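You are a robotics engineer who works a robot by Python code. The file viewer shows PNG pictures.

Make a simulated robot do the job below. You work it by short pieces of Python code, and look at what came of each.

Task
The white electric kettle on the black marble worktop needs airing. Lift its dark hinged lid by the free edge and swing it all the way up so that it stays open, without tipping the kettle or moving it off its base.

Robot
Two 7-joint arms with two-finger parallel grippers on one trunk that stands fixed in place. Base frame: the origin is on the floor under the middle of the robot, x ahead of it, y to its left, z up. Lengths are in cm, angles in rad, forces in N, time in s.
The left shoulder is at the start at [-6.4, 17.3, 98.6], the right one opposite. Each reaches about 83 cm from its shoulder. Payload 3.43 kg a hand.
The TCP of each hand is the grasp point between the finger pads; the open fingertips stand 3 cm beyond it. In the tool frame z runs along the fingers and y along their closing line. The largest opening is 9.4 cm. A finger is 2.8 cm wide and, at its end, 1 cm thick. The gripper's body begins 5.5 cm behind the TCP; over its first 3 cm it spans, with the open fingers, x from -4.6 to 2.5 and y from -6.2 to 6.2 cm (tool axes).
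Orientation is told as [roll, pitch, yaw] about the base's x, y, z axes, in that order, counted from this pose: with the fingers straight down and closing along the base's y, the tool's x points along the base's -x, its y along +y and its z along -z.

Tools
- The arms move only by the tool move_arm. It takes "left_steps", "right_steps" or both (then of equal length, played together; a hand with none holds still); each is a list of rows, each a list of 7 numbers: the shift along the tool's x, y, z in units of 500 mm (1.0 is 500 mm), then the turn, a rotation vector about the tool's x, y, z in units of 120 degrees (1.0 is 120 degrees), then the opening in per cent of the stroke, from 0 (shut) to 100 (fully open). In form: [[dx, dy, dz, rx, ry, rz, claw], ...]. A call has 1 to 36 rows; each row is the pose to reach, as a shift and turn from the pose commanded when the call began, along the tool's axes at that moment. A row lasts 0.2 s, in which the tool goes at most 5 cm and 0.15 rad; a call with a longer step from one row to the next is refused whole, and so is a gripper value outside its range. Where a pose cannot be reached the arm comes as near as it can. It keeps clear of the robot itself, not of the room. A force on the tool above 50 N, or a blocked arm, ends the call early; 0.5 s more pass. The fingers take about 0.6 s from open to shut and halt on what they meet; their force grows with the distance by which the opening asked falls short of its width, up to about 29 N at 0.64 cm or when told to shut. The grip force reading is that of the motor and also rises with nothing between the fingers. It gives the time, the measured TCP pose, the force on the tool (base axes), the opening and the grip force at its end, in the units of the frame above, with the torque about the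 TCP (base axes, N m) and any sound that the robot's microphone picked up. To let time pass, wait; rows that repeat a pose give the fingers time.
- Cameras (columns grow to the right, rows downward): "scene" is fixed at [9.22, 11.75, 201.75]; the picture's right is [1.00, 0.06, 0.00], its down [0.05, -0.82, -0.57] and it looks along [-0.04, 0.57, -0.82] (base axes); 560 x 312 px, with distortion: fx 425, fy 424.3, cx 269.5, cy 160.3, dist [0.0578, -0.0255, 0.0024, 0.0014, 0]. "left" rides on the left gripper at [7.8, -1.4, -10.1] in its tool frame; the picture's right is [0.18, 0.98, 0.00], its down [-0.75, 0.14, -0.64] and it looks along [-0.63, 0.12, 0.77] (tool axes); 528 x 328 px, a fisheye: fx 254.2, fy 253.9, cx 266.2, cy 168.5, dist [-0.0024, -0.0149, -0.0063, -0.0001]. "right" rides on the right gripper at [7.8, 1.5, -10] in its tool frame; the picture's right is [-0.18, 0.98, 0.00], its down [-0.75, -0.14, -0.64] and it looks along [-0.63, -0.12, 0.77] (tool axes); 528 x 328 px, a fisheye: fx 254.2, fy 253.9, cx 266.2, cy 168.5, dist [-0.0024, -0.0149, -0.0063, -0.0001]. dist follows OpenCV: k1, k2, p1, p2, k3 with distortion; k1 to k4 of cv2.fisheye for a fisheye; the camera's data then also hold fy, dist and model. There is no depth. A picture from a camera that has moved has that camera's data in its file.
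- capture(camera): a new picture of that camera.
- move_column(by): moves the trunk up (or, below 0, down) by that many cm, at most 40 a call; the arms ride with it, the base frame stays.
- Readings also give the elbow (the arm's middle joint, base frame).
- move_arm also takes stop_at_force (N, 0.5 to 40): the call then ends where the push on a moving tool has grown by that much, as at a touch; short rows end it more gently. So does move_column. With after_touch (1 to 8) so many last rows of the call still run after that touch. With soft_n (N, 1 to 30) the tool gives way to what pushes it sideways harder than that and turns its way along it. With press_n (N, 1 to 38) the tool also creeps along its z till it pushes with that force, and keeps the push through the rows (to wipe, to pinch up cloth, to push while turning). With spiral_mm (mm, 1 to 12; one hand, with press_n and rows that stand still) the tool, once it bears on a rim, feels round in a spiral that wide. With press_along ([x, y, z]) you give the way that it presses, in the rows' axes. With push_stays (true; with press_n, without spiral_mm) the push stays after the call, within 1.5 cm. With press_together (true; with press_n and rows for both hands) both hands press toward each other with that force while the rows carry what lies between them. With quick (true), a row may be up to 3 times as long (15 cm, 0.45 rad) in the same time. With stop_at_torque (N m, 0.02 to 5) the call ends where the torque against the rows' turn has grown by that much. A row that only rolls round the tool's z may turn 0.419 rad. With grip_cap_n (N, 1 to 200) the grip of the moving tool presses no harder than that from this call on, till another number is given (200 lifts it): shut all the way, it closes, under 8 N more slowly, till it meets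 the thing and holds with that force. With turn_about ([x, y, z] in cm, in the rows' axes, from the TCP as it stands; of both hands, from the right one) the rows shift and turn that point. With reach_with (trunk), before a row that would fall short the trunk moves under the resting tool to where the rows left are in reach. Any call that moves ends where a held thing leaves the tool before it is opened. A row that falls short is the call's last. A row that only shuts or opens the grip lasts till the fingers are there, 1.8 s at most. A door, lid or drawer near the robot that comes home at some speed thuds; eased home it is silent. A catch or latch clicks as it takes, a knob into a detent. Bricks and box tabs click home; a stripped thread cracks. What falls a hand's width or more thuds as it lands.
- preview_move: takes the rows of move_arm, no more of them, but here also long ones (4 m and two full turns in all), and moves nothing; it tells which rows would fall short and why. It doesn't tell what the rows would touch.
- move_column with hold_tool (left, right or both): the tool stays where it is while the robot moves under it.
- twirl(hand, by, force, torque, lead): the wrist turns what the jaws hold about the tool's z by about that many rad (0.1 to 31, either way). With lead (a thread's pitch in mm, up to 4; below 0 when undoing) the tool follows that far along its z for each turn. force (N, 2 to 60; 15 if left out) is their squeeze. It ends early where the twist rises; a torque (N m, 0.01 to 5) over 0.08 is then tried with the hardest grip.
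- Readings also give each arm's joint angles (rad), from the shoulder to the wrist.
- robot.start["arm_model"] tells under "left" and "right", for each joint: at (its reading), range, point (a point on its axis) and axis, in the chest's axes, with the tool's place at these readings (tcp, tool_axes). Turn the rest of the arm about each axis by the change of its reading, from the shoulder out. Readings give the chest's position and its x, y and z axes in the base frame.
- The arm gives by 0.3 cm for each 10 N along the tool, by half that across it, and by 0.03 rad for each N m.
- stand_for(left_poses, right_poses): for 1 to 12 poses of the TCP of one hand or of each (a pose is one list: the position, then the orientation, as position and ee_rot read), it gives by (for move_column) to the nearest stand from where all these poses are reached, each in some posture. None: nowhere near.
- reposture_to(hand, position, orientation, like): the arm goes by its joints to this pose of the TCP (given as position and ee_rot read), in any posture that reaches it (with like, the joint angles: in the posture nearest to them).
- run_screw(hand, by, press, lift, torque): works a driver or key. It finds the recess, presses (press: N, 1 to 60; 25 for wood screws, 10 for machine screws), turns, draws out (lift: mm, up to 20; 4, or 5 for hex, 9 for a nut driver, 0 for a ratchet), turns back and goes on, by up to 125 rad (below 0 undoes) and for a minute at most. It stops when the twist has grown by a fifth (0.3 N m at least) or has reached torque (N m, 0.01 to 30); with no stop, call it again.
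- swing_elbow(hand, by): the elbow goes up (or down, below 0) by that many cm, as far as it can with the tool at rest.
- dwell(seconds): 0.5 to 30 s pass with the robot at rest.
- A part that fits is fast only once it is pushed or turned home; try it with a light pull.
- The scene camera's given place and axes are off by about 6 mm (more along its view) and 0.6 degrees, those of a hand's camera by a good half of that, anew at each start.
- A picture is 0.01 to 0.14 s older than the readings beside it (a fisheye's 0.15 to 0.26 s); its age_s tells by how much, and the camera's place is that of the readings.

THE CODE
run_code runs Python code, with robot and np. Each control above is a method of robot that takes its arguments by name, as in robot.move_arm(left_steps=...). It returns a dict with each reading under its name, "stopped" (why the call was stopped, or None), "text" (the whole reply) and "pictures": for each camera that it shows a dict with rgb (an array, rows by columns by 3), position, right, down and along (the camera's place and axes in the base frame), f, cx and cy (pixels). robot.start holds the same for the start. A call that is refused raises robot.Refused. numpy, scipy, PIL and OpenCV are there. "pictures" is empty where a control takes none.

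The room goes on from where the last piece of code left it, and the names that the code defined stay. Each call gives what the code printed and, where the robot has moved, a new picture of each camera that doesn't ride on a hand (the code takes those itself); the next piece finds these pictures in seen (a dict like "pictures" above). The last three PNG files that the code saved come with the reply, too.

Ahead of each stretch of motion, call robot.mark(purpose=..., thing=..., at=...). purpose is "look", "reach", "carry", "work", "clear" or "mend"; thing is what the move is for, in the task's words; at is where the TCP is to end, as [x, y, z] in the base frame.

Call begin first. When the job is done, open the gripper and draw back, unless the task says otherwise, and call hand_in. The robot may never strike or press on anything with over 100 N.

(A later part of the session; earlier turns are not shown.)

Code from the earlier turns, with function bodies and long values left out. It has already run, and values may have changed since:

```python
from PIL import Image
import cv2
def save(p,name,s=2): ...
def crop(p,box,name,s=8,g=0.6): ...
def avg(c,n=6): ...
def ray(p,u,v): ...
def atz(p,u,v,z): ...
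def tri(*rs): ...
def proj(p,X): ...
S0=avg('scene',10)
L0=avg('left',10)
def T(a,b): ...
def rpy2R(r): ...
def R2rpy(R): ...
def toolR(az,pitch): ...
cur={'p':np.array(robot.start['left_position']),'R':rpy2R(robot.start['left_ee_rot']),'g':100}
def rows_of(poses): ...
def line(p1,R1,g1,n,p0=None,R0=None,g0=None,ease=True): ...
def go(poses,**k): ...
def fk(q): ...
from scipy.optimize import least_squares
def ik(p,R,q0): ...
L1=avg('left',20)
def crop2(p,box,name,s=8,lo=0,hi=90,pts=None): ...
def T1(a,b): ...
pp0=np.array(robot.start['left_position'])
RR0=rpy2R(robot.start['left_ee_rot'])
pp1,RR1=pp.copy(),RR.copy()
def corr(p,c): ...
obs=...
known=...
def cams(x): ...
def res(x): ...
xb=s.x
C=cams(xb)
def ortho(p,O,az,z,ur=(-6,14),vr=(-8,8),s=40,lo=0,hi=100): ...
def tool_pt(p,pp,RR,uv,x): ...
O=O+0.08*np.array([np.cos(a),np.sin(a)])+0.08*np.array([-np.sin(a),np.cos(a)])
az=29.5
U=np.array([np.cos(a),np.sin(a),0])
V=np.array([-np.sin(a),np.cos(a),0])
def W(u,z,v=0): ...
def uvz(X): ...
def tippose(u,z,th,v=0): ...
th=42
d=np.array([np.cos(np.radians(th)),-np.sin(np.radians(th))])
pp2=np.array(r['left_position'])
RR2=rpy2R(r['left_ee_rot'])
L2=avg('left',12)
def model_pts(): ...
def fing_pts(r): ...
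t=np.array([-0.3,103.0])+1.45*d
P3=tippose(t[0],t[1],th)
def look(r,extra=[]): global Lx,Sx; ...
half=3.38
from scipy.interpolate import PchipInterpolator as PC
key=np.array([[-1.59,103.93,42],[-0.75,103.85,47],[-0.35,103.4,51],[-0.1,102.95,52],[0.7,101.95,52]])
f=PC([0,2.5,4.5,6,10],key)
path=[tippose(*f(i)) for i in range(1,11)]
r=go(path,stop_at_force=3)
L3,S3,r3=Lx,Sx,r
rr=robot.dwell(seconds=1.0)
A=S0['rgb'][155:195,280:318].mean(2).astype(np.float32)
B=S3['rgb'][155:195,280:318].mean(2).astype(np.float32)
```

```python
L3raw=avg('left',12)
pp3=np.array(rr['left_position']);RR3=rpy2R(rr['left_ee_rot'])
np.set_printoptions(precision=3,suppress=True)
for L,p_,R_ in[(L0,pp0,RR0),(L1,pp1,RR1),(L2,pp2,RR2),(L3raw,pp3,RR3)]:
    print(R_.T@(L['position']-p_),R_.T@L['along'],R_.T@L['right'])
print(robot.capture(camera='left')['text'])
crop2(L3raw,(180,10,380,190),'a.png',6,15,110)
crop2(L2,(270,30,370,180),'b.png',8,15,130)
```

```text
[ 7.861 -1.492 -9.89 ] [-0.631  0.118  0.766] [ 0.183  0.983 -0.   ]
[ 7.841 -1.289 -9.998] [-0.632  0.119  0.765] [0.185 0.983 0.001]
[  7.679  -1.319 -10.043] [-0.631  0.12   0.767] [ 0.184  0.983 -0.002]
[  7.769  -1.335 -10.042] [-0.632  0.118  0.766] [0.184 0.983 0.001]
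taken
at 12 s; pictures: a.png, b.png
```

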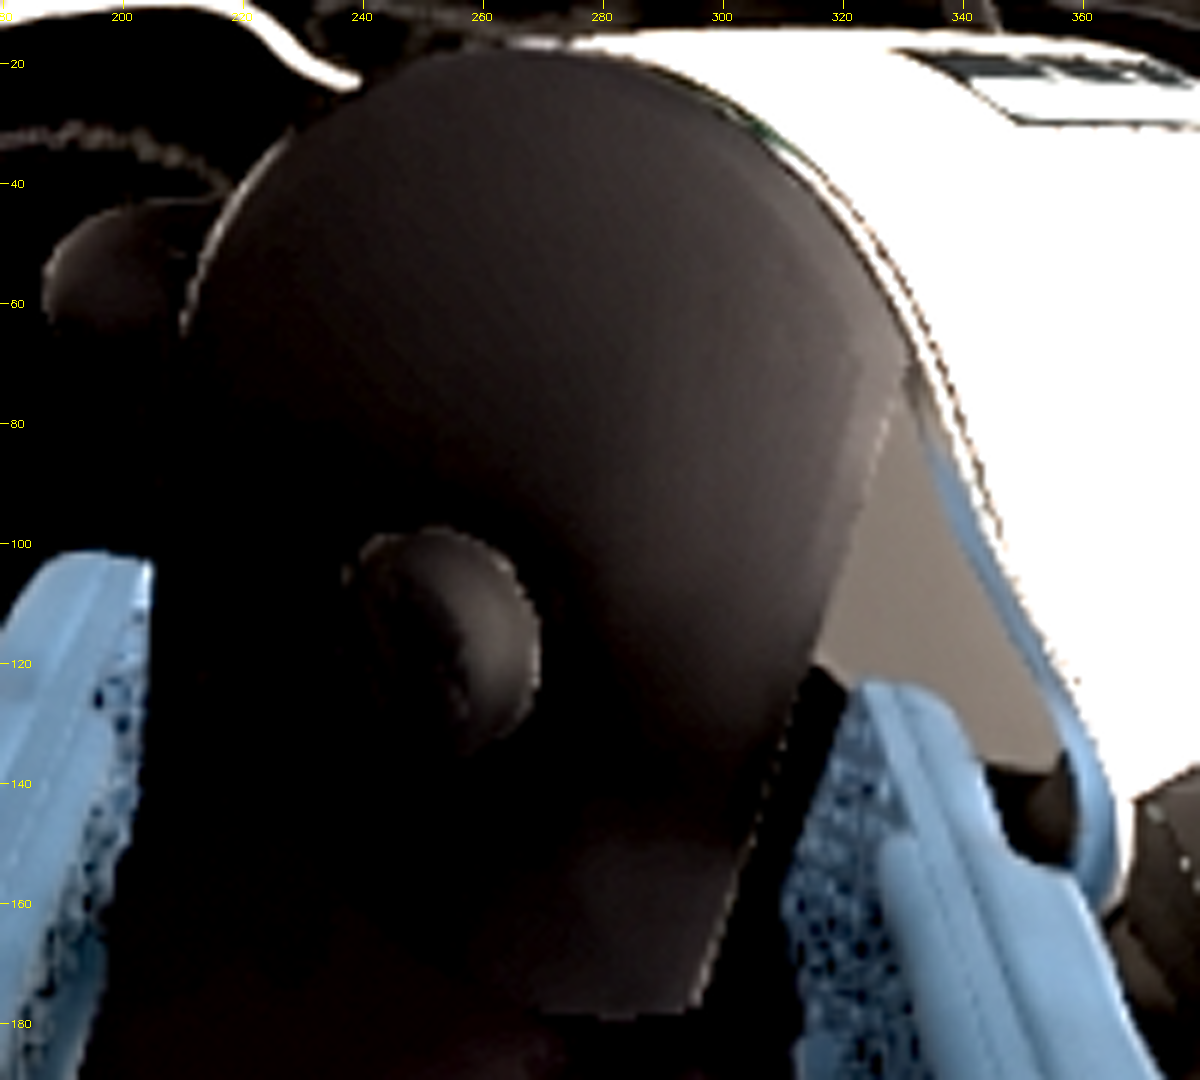

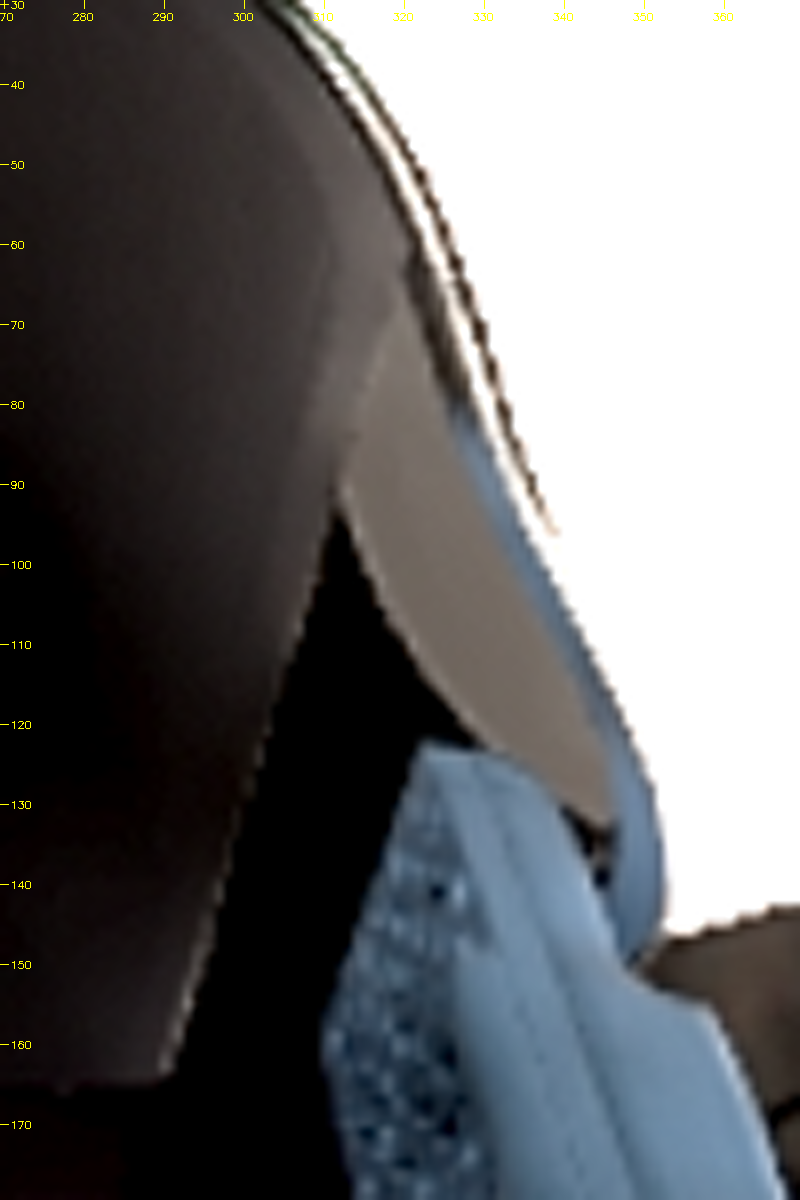

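```python
def hc(L,p_,R_):
    q=dict(L);q['position']=p_+R_@np.array([7.8,-1.39,-10.05])
    al=np.array([-.6314,.1186,.7663]);ri=np.array([.1842,.9829,0]);ri-=al*(ri@al);ri/=np.linalg.norm(ri)
    q['along']=R_@al;q['right']=R_@ri;q['down']=R_@np.cross(al,ri);return q
HL={'L0':hc(L0,pp0,RR0),'L1':hc(L1,pp1,RR1),'L2':hc(L2,pp2,RR2),'L3':hc(L3raw,pp3,RR3)}
obs['knob'].update(L2=(249.8,103),L3=(253.5,116.5))
obs['hf'].update(L2=(215,82.5),L3=(205,90))
obs['ef'].update(L2=(290.5,163.5),L3=(296,177));obs['ef'].pop('S',None)
obs['en'].update(L2=(320.5,60.5),L3=(331.7,69),L1=(273.8,47.5));obs['en'].pop('S',None)
obs['gauge']={'L1':(303.5,23),'L2':(348.5,27.5),'L3':(349,30)}
known=known[:10]+[('L3',pp3,RR3,(1,3.35),(323,122.5)),('L3',pp3,RR3,(-1,3.35),(309.5,160)),('L3',pp3,RR3,(1,-3.35),(205,102.3))]
names=list(obs)
def cams(x):
    C={k:corr(v,x[6:12]) for k,v in HL.items()};C['S']=corr(S0,x[:6]);return C
C=cams(np.zeros(12))
x0=np.r_[np.zeros(14),np.concatenate([tri(*[ray(C[c],*uv) for c,uv in obs[n].items()])[0] for n in names])]
s=least_squares(res,x0,loss='soft_l1');xb=s.x
np.set_printoptions(precision=2,suppress=True)
print(xb[:3],np.degrees(xb[3:6]),xb[6:9],np.degrees(xb[9:12]),xb[12:14]);print(s.fun)
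cov=np.linalg.inv(s.jac.T@s.jac);sd=np.sqrt(np.diag(cov))
PT={n:xb[14+3*i:17+3*i] for i,n in enumerate(names)}
for i,n in enumerate(names): print(n,PT[n],uvz(PT[n]),sd[14+3*i:17+3*i])
C=cams(xb)
zz=(PT['en'][2]+PT['ef'][2])/2
Image.fromarray(np.vstack([ortho(C[c],O,az,zz,hi=130,vr=(-5,5)) for c in ('L1','L2','L3')])).save('b.png')
```

```text
[-0.   -0.06  0.3 ] [ 0.37 -0.12 -0.09] [0.16 0.07 0.32] [0.87 0.28 0.2 ] [-0.08 -0.02]
[-0.   -0.16  0.37  0.8  -0.26 -0.19  0.66  0.28  1.26  3.05  0.99  0.7
 -0.77 -0.4  -0.11  0.41  0.52 -0.97 -0.04  1.26 -0.47 -0.17 -0.29 -1.37
  0.32 -0.46  0.07  0.14  0.21 -1.1   0.15  0.55 -0.34  0.19 -0.03 -0.33
  0.07  0.99 -0.07 -0.49  0.13 -1.38 -0.06  0.81 -0.05 -0.05 -0.42 -0.46
  0.4  -0.59 -0.18  0.47 -0.05 -0.    0.13 -0.05  0.13  0.16 -0.14  0.05
 -0.17 -0.11 -0.39  0.12 -0.07  0.53  0.24  0.14  0.37 -0.29  0.38 -0.65
 -0.92  0.58  0.4  -0.08  0.56  0.55 -0.32 -0.66  0.07 -0.19 -0.26  0.16
 -0.07  1.18  0.75 -0.56  0.17  0.46  0.69  0.24  0.18  0.23  0.09 -0.13
 -1.02 -0.52 -0.58 -0.74  0.58  0.74]
knob [  4.19  75.36 105.82] [  2.71  -0.5  105.82] [0.14 0.26 0.25]
spout [ -1.66  72.4  103.21] [ -3.84  -0.19 103.21] [0.16 0.38 0.44]
hf [  9.88  80.28 103.74] [ 10.09   0.98 103.74] [0.19 0.3  0.24]
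ef [ -0.27  77.35 103.53] [ -0.19   3.43 103.53] [0.11 0.32 0.31]
en [  3.55  70.46 103.68] [ -0.25  -4.45 103.68] [0.13 0.16 0.27]
sll [28.79 90.91 95.76] [31.78  0.92 95.76] [0.31 0.55 0.42]
sul [ 28.61  91.23 104.36] [ 31.78   1.29 104.36] [0.28 0.46 0.3 ]
sur [ 37.15  90.77 104.32] [ 38.99  -3.31 104.32] [0.52 0.68 0.36]
mug [ 20.05  58.78 100.73] [  8.35 -22.74 100.73] [0.22 0.56 0.85]
tap [36.24 57.5  88.12] [ 21.81 -31.83  88.12] [0.64 0.98 1.98]
gauge [ 6.06 69.37 98.86] [ 1.39 -6.63 98.86] [0.21 0.17 0.44]
at 12 s; pictures: b.png
```

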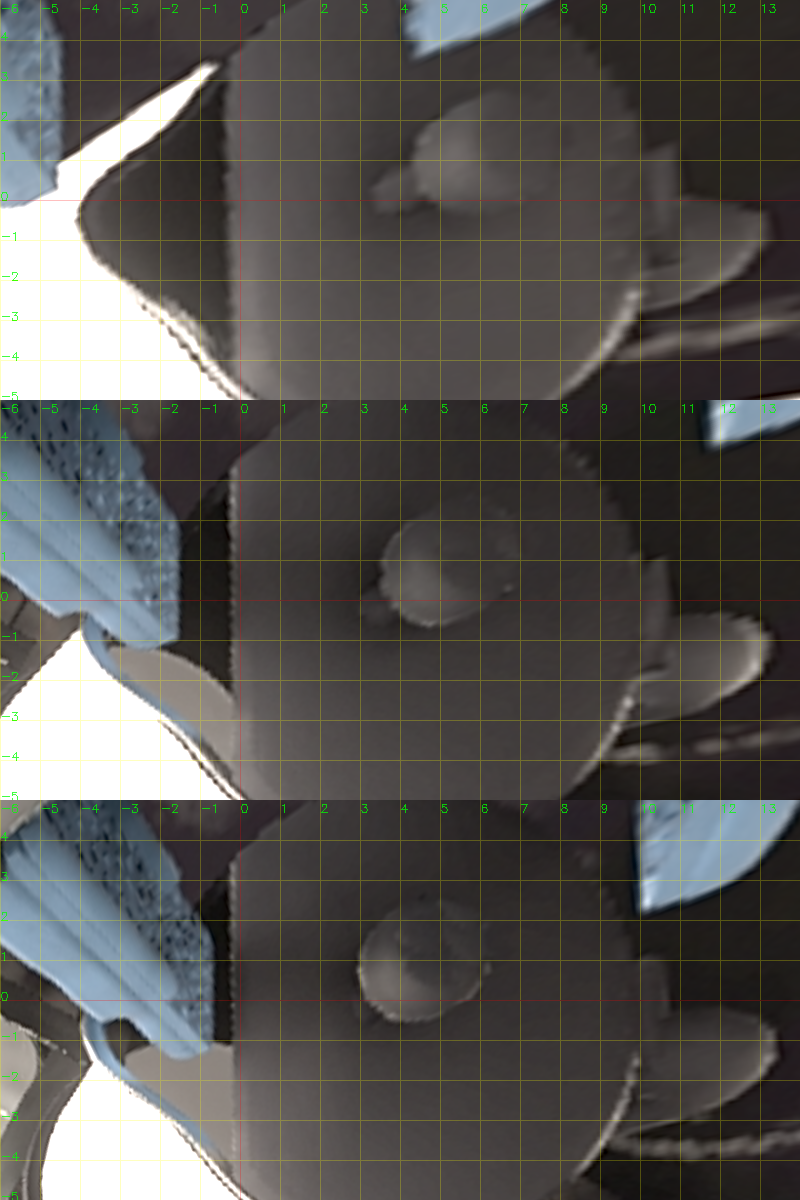

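```python
O=O+(-0.22*U-0.5*V)[:2]   # origin now at the middle of the free edge
ZE=103.55
print(uvz(pp3+RR3@np.array([0,half,3])))
key=np.array([[-0.53,103.72,48.6,0.52],[-0.38,103.68,48.6,0.05],[-0.15,103.4,48.6,0],[0.75,102.38,48.6,0]])
f=PC([0,2,4,8],key)
path=[tippose(*f(i)) for i in range(1,9)]
cur['p'],cur['R']=pp3,RR3
def model_pts(): return [W(0,ZE,v) for v in np.arange(-4,4.1,1)]+[PT['knob'],PT['hf']]
def look(r,extra=[],box=(140,0,528,260)):
    global Lx,Sx
    Lx=corr(hc(avg('left',8),np.array(r['left_position']),rpy2R(r['left_ee_rot'])),xb[6:12]);Sx=corr(avg('scene',6),xb[:6])
    crop2(Lx,box,'a.png',3,5,130,model_pts()+fing_pts(r)+extra)
    crop2(Sx,(215,115,335,245),'b.png',8,5,200,model_pts()+fing_pts(r)+extra)
    print('tip',uvz(np.mean(fing_pts(r),0)))
robot.mark(purpose='reach',thing="free edge of the kettle's lid",at=[float(v) for v in path[-1][0]])
r=go(path,stop_at_force=3.5)
look(r)
```

```text
[ -0.52   0.53 103.73]
time: 13.3
left_position: [1.84, 74.02, 108.27]
left_ee_rot: [-0.715, -0.008, 2.088]
left_contact_force: [-0.3, -0.4, -0.3]
left_moment: [-0.02, -0.01, -0.04]
left_finger_gap: 6.71
left_gripper_force: 0.1
left_joint angles: [-0.614, -0.4, -1.937, 1.145, 0.377, 1.091, 0.415]
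left_elbow: [-12.13, 37.22, 123.55]
right_position: [29.58, 1.41, 122.33]
right_ee_rot: [0.0, -0.003, -0.001]
right_contact_force: [0.2, 1.2, 1.3]
right_moment: [-0.01, 0.01, 0.02]
right_finger_gap: 9.4
right_gripper_force: 0.1
right_joint angles: [-0.993, 0.476, -0.243, 0.778, -0.278, 2.012, 0.639]
right_elbow: [8.63, -12.91, 126.56]
left joints allow a turn about the tool's z of: [4.014, -2.793]
trunk travel left (down, up): [-26.3, 7.2]
chest position: [-9.42, -0.03, 99.01]
chest axes: [[0.9879, 0.0, -0.1554], [0.0, 1.0, 0.0], [0.1554, 0.0, 0.9879]]
stopped in row 4 (left hand): the force on the tool changed by as much as was asked; the commanded pose now lies on the row's line, as far along as the tool got
tip [ -0.38   0.03 103.77]
at 13 s; pictures: scene, a.png, b.png
```

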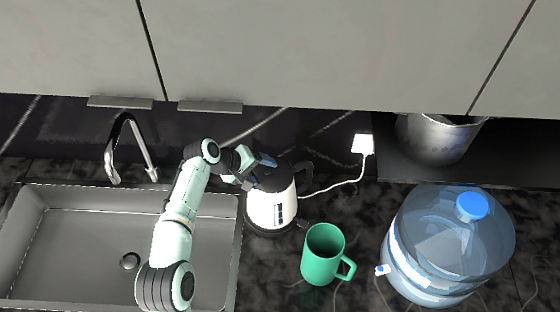

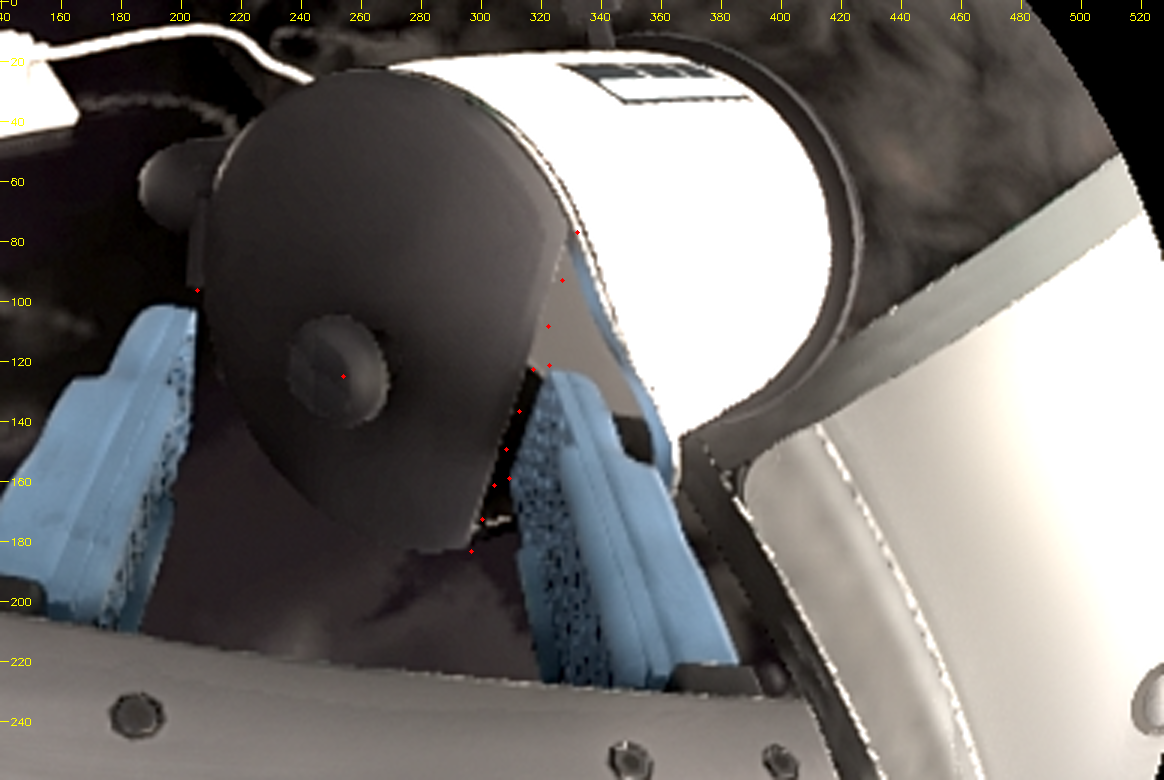

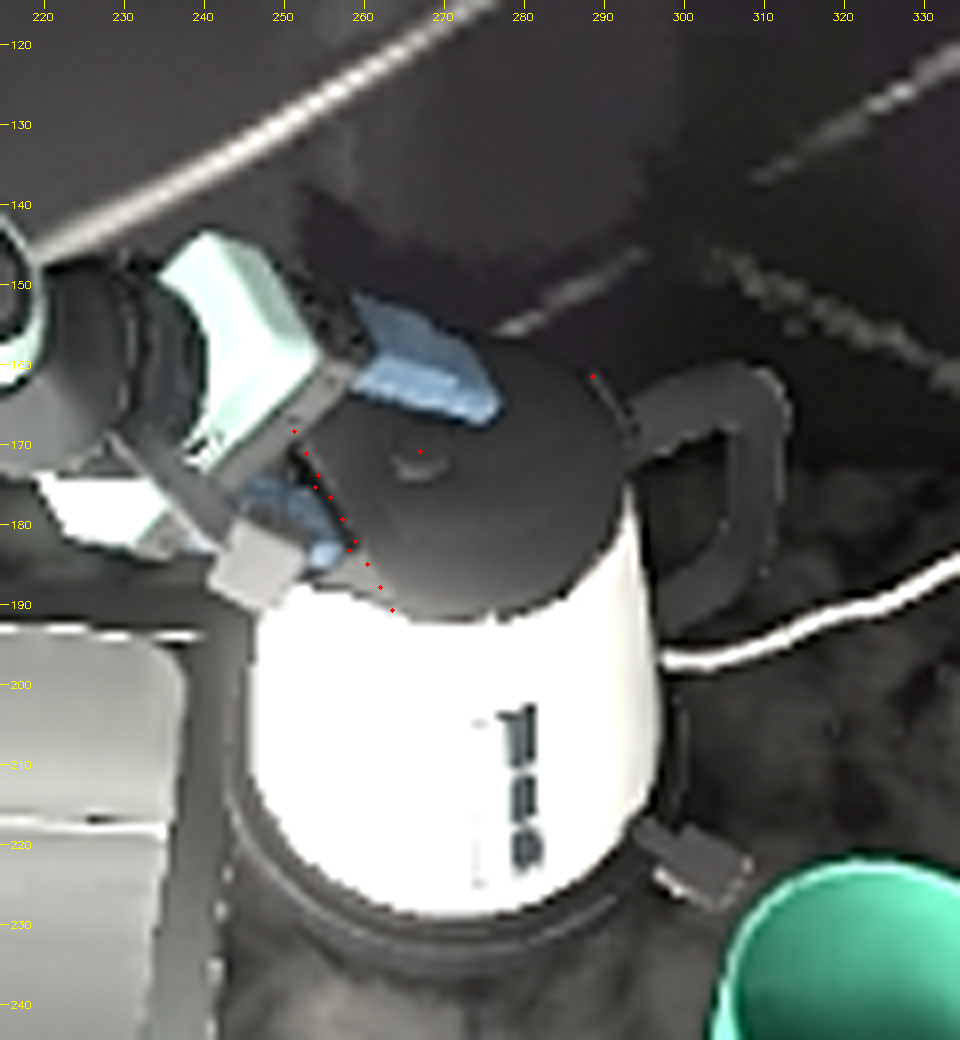

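```python
key=np.array([[-0.38,103.77,49,0.03],[-0.36,103.8,55,0],[-0.3,103.72,60,0],[-0.15,103.67,60,0],[0.4,103.67,60,0]])
f=PC([0,2,4,6,12],key)
path=[tippose(*f(i)) for i in range(1,13)]
print(robot.preview_move(left_steps=rows_of(path))['text'])
robot.mark(purpose='reach',thing="free edge of the kettle's lid",at=[float(v) for v in path[-1][0]])
r=go(path,stop_at_force=2.0)
look(r)
```

```text
every row is in reach
time: 16.4
left_position: [2.98, 74.59, 108.02]
left_ee_rot: [-0.526, 0.005, 2.085]
left_contact_force: [-0.6, -0.7, 0.6]
left_moment: [0.02, 0.01, 0.0]
left_finger_gap: 6.67
left_gripper_force: 0.7
left_joint angles: [-0.911, -0.438, -2.094, 0.904, 0.108, 1.283, 0.628]
left_elbow: [-9.72, 40.32, 121.29]
right_position: [29.57, 1.41, 122.33]
right_ee_rot: [0.0, -0.003, -0.001]
right_contact_force: [-0.1, -0.1, -0.4]
right_moment: [-0.05, -0.02, -0.02]
right_finger_gap: 9.4
right_gripper_force: 0.1
right_joint angles: [-0.993, 0.476, -0.243, 0.778, -0.278, 2.012, 0.639]
right_elbow: [8.63, -12.91, 126.56]
left joints allow a turn about the tool's z of: [4.014, -2.443]
trunk travel left (down, up): [-26.3, 7.2]
chest position: [-9.43, -0.04, 99.01]
chest axes: [[0.9879, 0.0, -0.1553], [0.0, 1.0, 0.0001], [0.1553, -0.0001, 0.9879]]
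stopped in row 12 (left hand): the force on the tool changed by as much as was asked; the commanded pose now lies on the row's line, as far along as the tool got
tip [  0.08  -0.09 103.73]
at 16 s; pictures: scene, a.png, b.png
```

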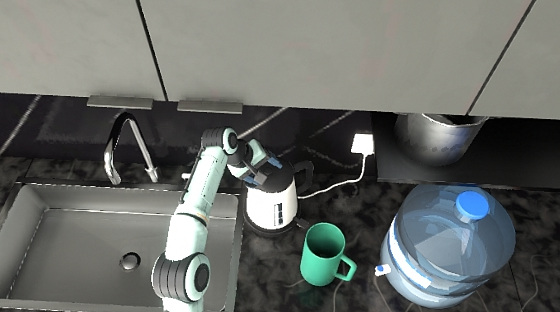

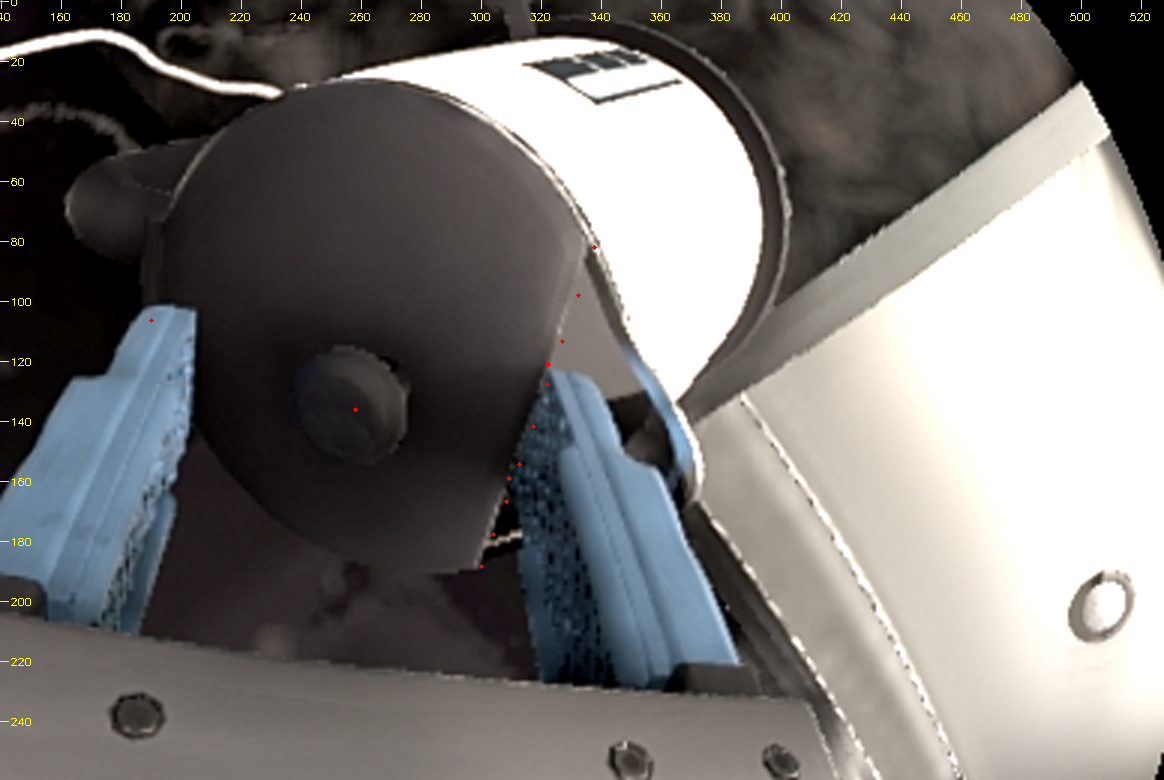

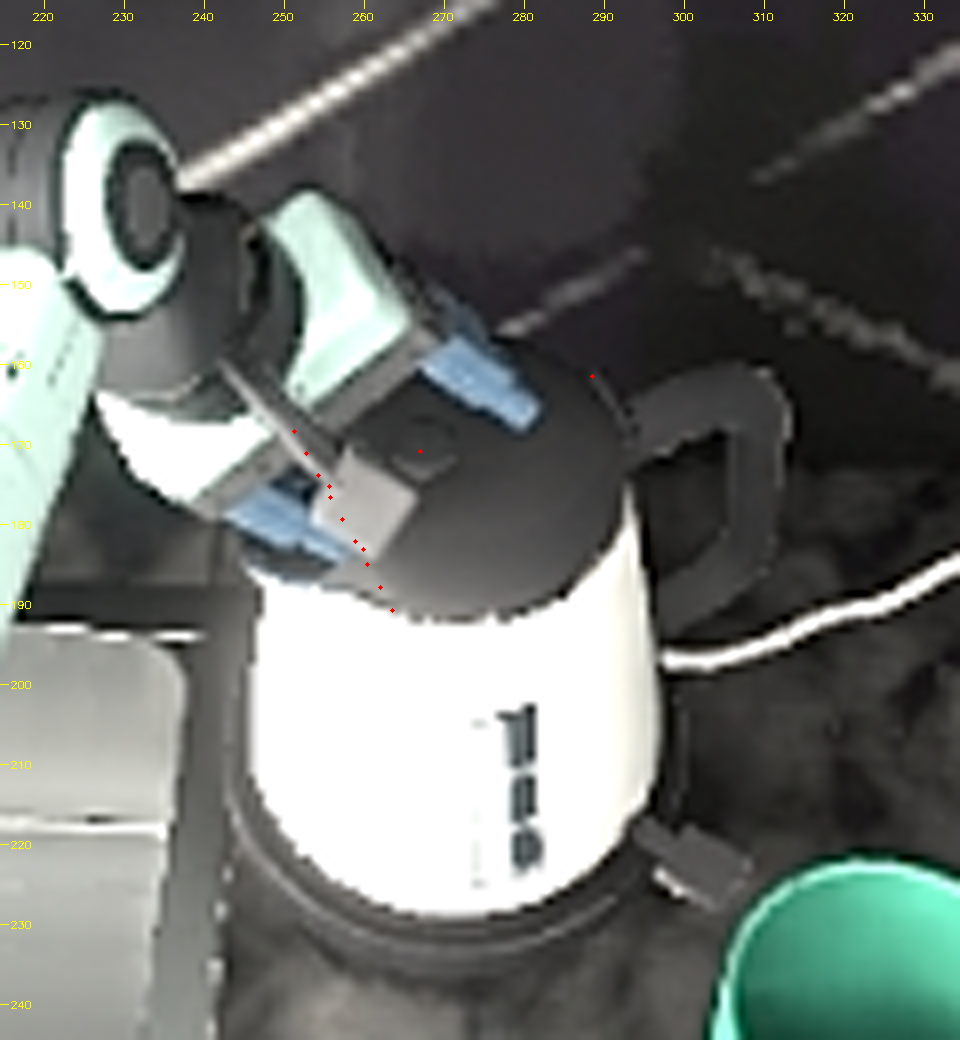

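```python
H=np.array([10.35,103.72])
def arc(phi,rad): return H+rad*np.array([-np.cos(np.radians(phi)),np.sin(np.radians(phi))])
seq=[(0,10.13),(0.2,10.04),(1,10.02),(2.5,10.02),(4.5,10.02),(7,10.02),(9.5,10.02),(12,10.02),(13.5,10.02),(14,10.02),(14,10.02),(14,10.02)]
path=[tippose(*arc(p,rd),60,-0.05) for p,rd in seq]
robot.mark(purpose='work',thing="kettle's lid, lifted by its free edge",at=[float(v) for v in path[-1][0]])
r=go(path,stop_at_force=12)
look(r)
```

```text
time: 18.9
left_position: [3.49, 74.9, 110.28]
left_ee_rot: [-0.531, -0.001, 2.085]
left_contact_force: [0.6, 0.0, 0.2]
left_mean force: [0.73, -0.35, 0.26]
left_moment: [0.02, 0.0, 0.02]
left_finger_gap: 6.67
left_gripper_force: 0.0
left_joint angles: [-0.983, -0.456, -2.107, 0.771, 0.059, 1.367, 0.674]
left_elbow: [-9.38, 40.78, 120.69]
right_position: [29.58, 1.42, 122.33]
right_ee_rot: [0.0, -0.003, -0.001]
right_contact_force: [0.4, 0.9, 1.1]
right_mean force: [0.07, -0.24, 0.44]
right_moment: [-0.03, -0.02, 0.0]
right_finger_gap: 9.4
right_gripper_force: 0.1
right_joint angles: [-0.993, 0.476, -0.243, 0.778, -0.278, 2.012, 0.639]
right_elbow: [8.63, -12.91, 126.56]
left joints allow a turn about the tool's z of: [4.014, -2.443]
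trunk travel left (down, up): [-26.3, 7.2]
chest position: [-9.42, -0.03, 99.01]
chest axes: [[0.9879, 0.0, -0.1554], [0.0, 1.0, 0.0], [0.1554, 0.0, 0.9879]]
tip [  0.7   -0.05 105.98]
at 19 s; pictures: scene, a.png, b.png
```

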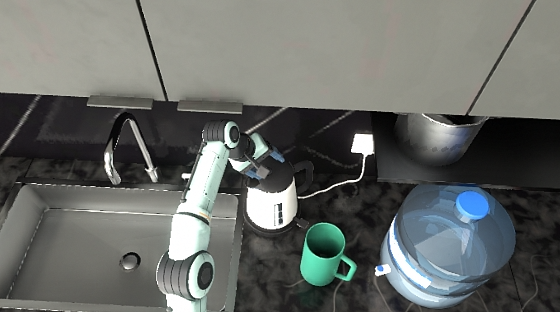

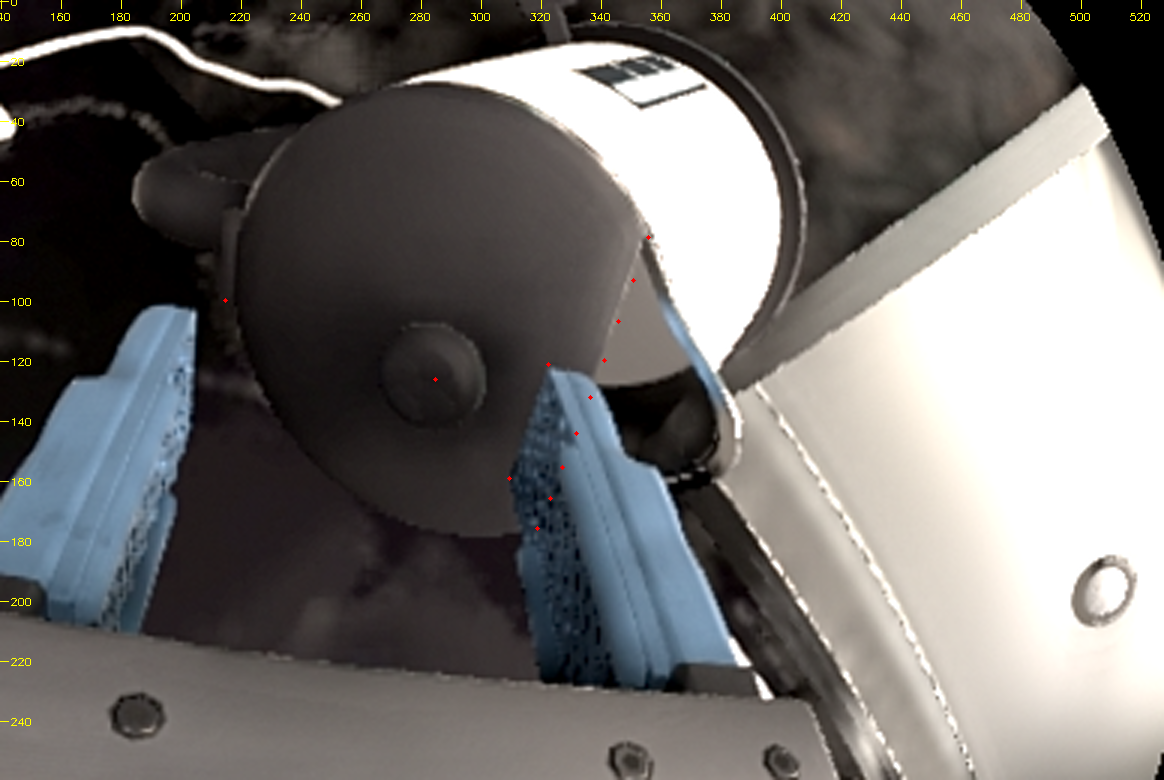

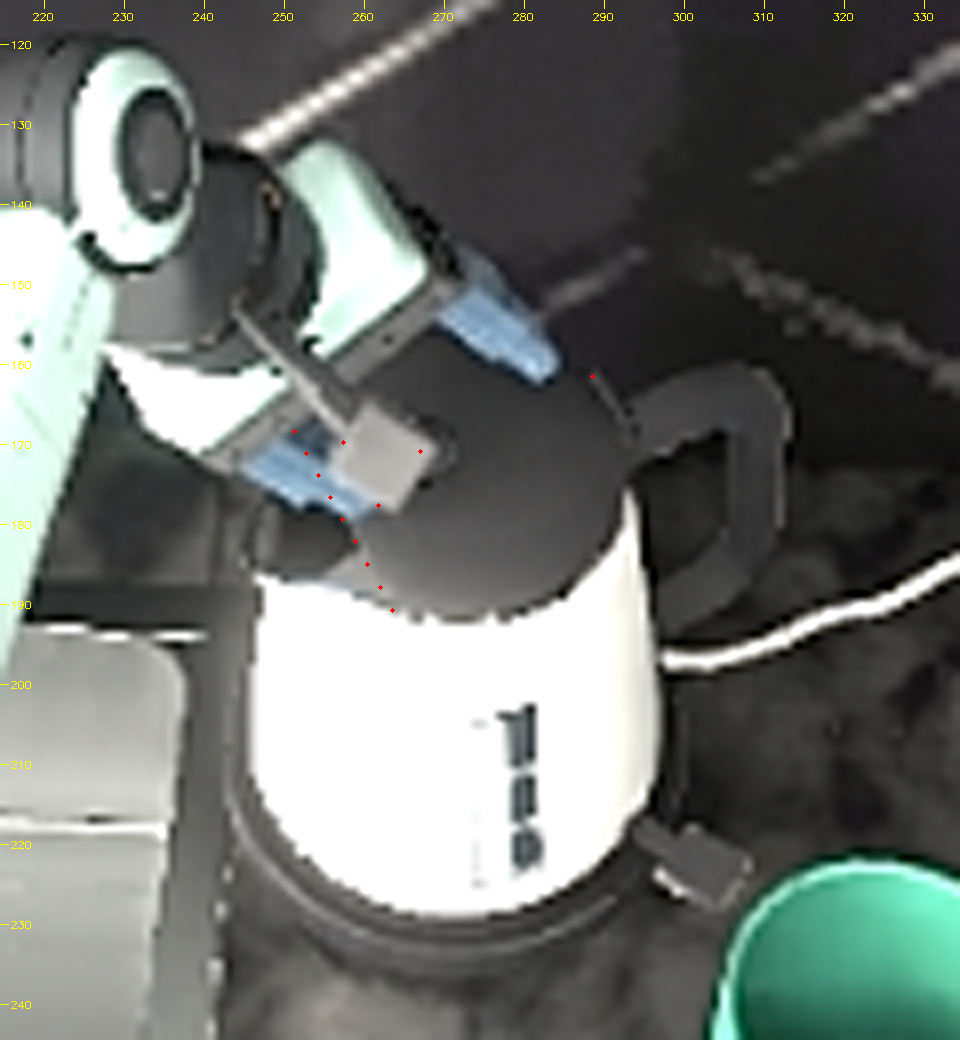

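```python
L5,S5,r5=Lx,Sx,r
def shift(Sa,Sb,box):
    x0,y0,x1,y1=box
    A=Sa['rgb'][y0:y1,x0:x1].mean(2).astype(np.float32);B=Sb['rgb'][y0:y1,x0:x1].mean(2).astype(np.float32)
    w=np.eye(2,3,dtype=np.float32);cc,w=cv2.findTransformECC(A,B,w,cv2.MOTION_TRANSLATION,(3,100,1e-6),None,1);return w[:,2],round(cc,3)
for b in [(240,200,300,240),(296,156,318,192),(268,180,298,200),(272,198,286,228)]: print(shift(S0,S5,b))
def T3(*a): 
    x,e=tri(*[ray(c,*uv) for c,uv in a]);return uvz(x),np.array(e)
crop2(L5,(250,50,400,190),'a.png',7,15,75)
crop2(L1,(230,10,300,90),'b.png',12,15,70)
crop2(L2,(270,15,345,110),'c.png',11,15,80)
```

```text
(array([ 0.09, -0.05], dtype=float32), 0.997)
(array([0.12, 0.13], dtype=float32), 0.9)
(array([ 0.22, -0.17], dtype=float32), 0.99)
(array([ 0.02, -0.05], dtype=float32), 0.996)
at 19 s; pictures: a.png, b.png, c.png
```

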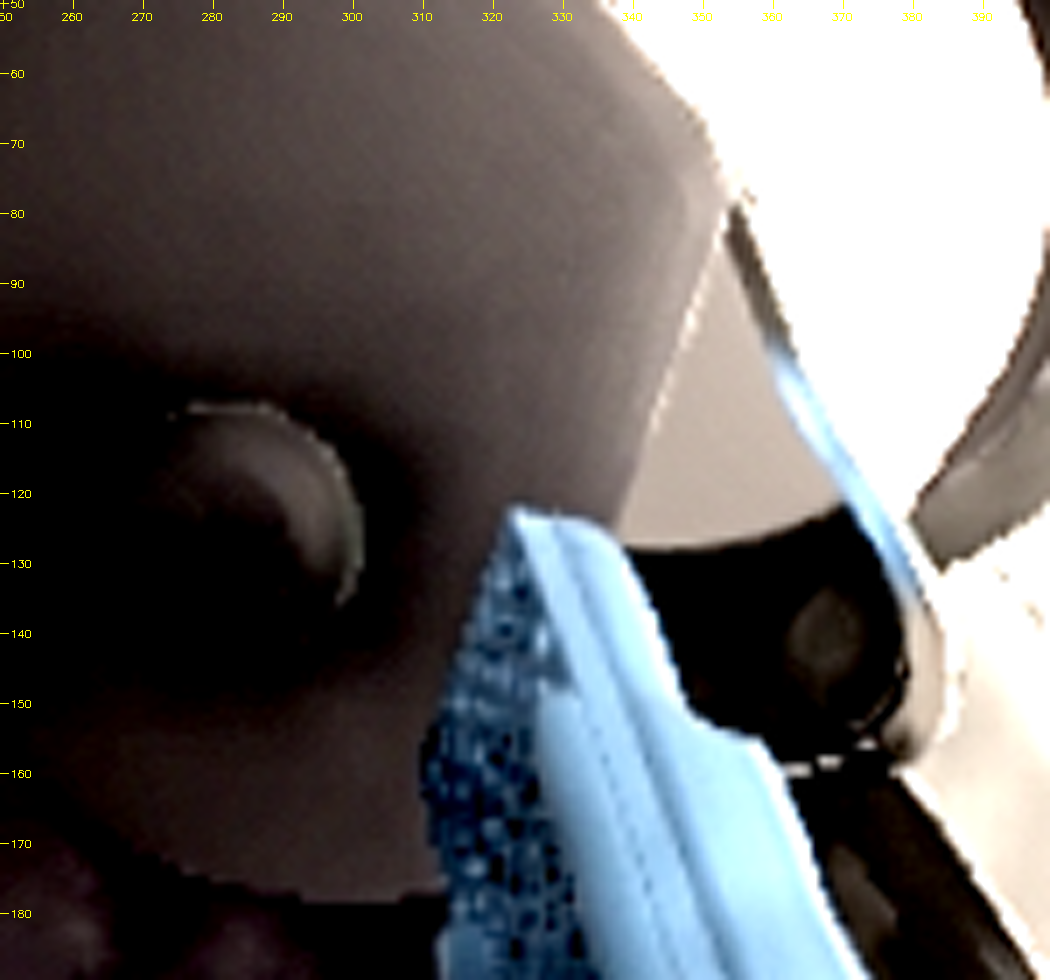

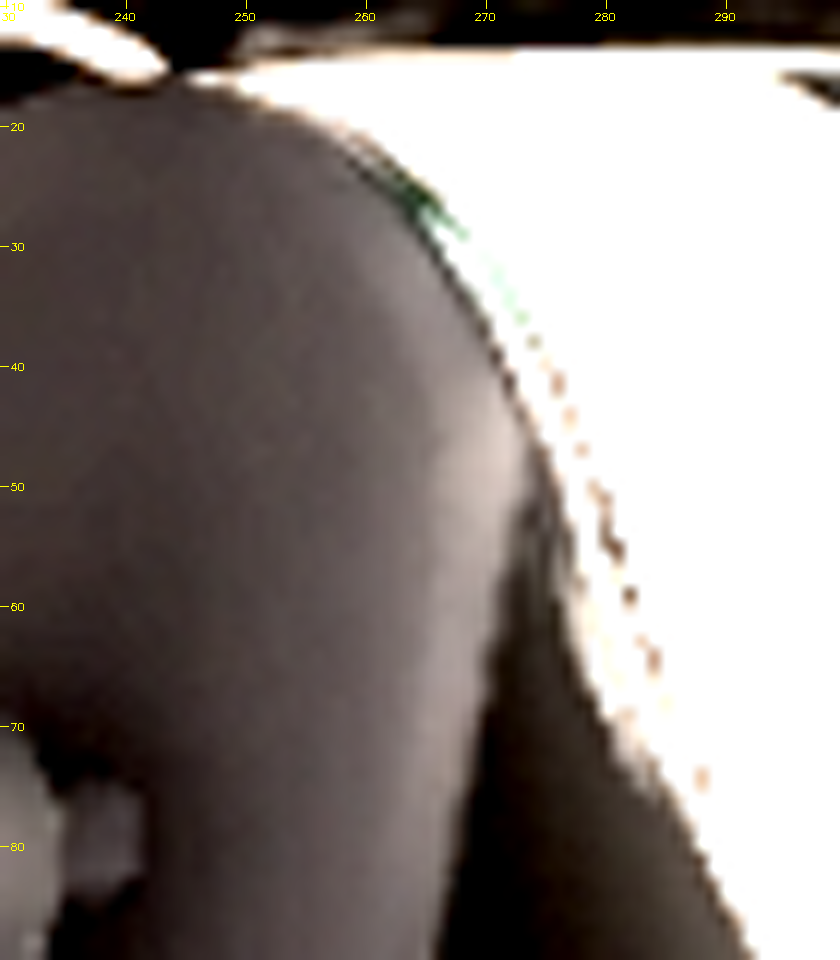

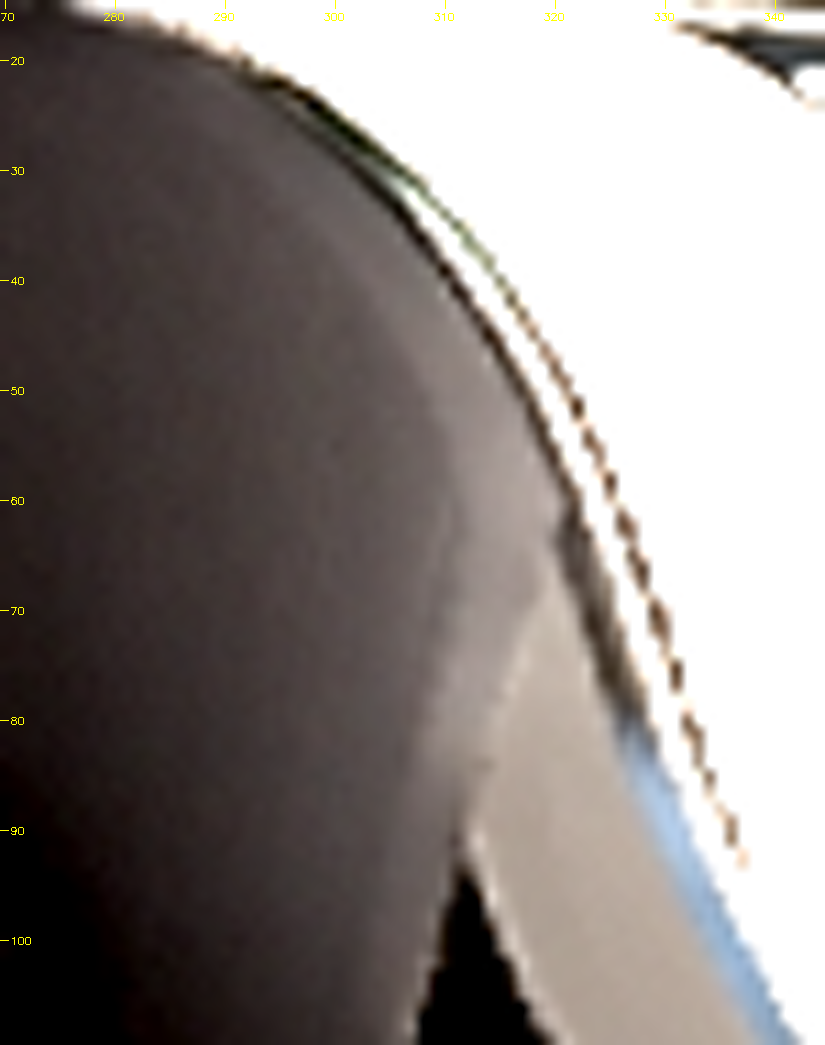

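```python
key=np.array([[0.63,106.14,60,-0.05],[-0.05,105.3,67,0],[-0.3,104.45,73,0],[-0.16,103.85,73,0],[-0.05,103.5,73,0],[0.21,102.65,73,0]])
f=PC([0,2,4,6,8,13],key)
path=[tippose(*f(i)) for i in range(1,14)]
print(robot.preview_move(left_steps=rows_of(path))['text'])
robot.mark(purpose='mend',thing="free edge of the kettle's lid",at=[float(v) for v in path[-1][0]])
r=go(path,stop_at_force=4.0)
look(r)
```

```text
every row is in reach
time: 21.8
left_position: [3.72, 75.08, 107.16]
left_ee_rot: [-0.301, -0.005, 2.085]
left_contact_force: [0.0, 1.1, 1.3]
left_moment: [0.06, 0.0, -0.02]
left_finger_gap: 6.68
left_gripper_force: 0.0
left_joint angles: [-1.255, -0.578, -2.11, 0.527, -0.33, 1.6, 0.789]
left_elbow: [-6.74, 44.26, 116.65]
right_position: [29.57, 1.4, 122.33]
right_ee_rot: [0.002, -0.003, -0.001]
right_contact_force: [0.0, 1.2, 0.2]
right_moment: [-0.01, 0.01, -0.04]
right_finger_gap: 9.4
right_gripper_force: 0.1
right_joint angles: [-0.993, 0.478, -0.243, 0.775, -0.278, 2.014, 0.639]
right_elbow: [8.63, -12.91, 126.56]
left joints allow a turn about the tool's z of: [3.84, -2.269]
trunk travel left (down, up): [-26.3, 7.2]
chest position: [-9.3, 0.06, 98.92]
chest axes: [[0.9878, 0.0, -0.1556], [0.0, 1.0, 0.0001], [0.1556, -0.0001, 0.9878]]
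stopped in row 12 (left hand): the force on the tool changed by as much as was asked; the commanded pose now lies on the row's line, as far along as the tool got
tip [  0.04   0.01 103.29]
at 22 s; pictures: scene, a.png, b.png
```

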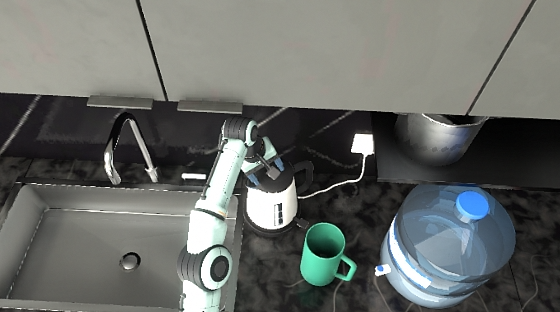

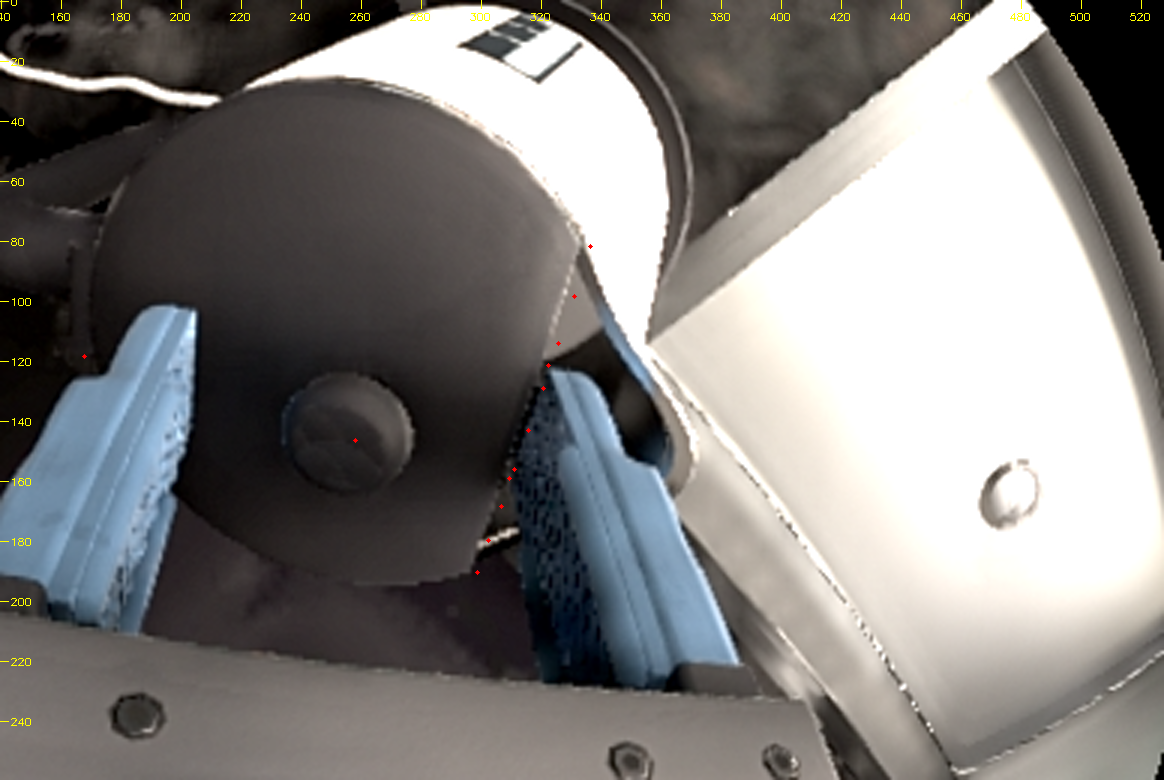

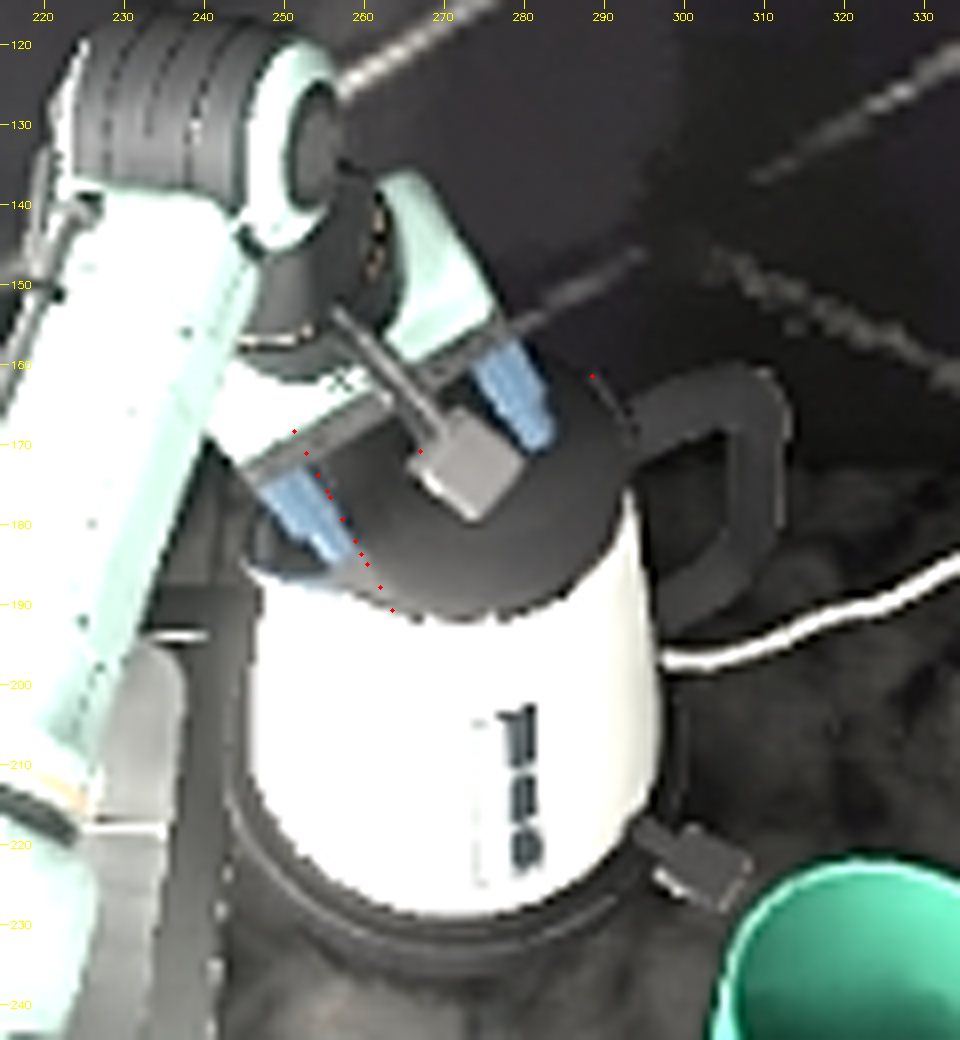

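```python
L6,S6,r6=Lx,Sx,r
pp6=np.array(r['left_position']);RR6=rpy2R(r['left_ee_rot'])
L6=corr(hc(avg('left',16),pp6,RR6),xb[6:12])
crop2(L6,(190,70,350,200),'a.png',7,8,60)
for uv in [(234.3,141),(256,143.7),(278,147),(315,141),(316.3,141.3),(203,122)]:
    t=tool_pt(L6,pp6,RR6,uv,0);print(uv,t,uvz(pp6+RR6@t))
print('knob',T3((C['L1'],(225.7,80)),(C['L2'],(249.8,103)),(C['L3'],(253.5,116.5)),(L6,(256,143.7)),(L5,(284.5,124.5))))
print('en',T3((C['L1'],(273.8,47.5)),(C['L2'],(320.5,61.5)),(C['L3'],(331.7,69)),(L6,(333,79)),(L5,(353.5,77))))
```

```text
(234.3, 141) [ 0.   -1.43  1.61] [  4.23  -0.01 106.04]
(256, 143.7) [-0.   -0.25  1.66] [  3.11  -0.   105.65]
(278, 147) [0.   0.98 1.67] [  1.95  -0.   105.28]
(315, 141) [0.   3.34 2.97] [  0.07   0.01 103.33]
(316.3, 141.3) [0.   3.43 2.96] [ -0.01   0.01 103.32]
(203, 122) [ 0.   -3.47  3.17] [  6.64  -0.   105.16]
knob (array([  3.06,   0.04, 105.69]), array([0.15, 0.07, 0.07, 0.08, 0.07]))
en (array([  0.18,  -3.9 , 103.36]), array([0.18, 0.03, 0.08, 0.14, 0.11]))
at 22 s; pictures: a.png
```

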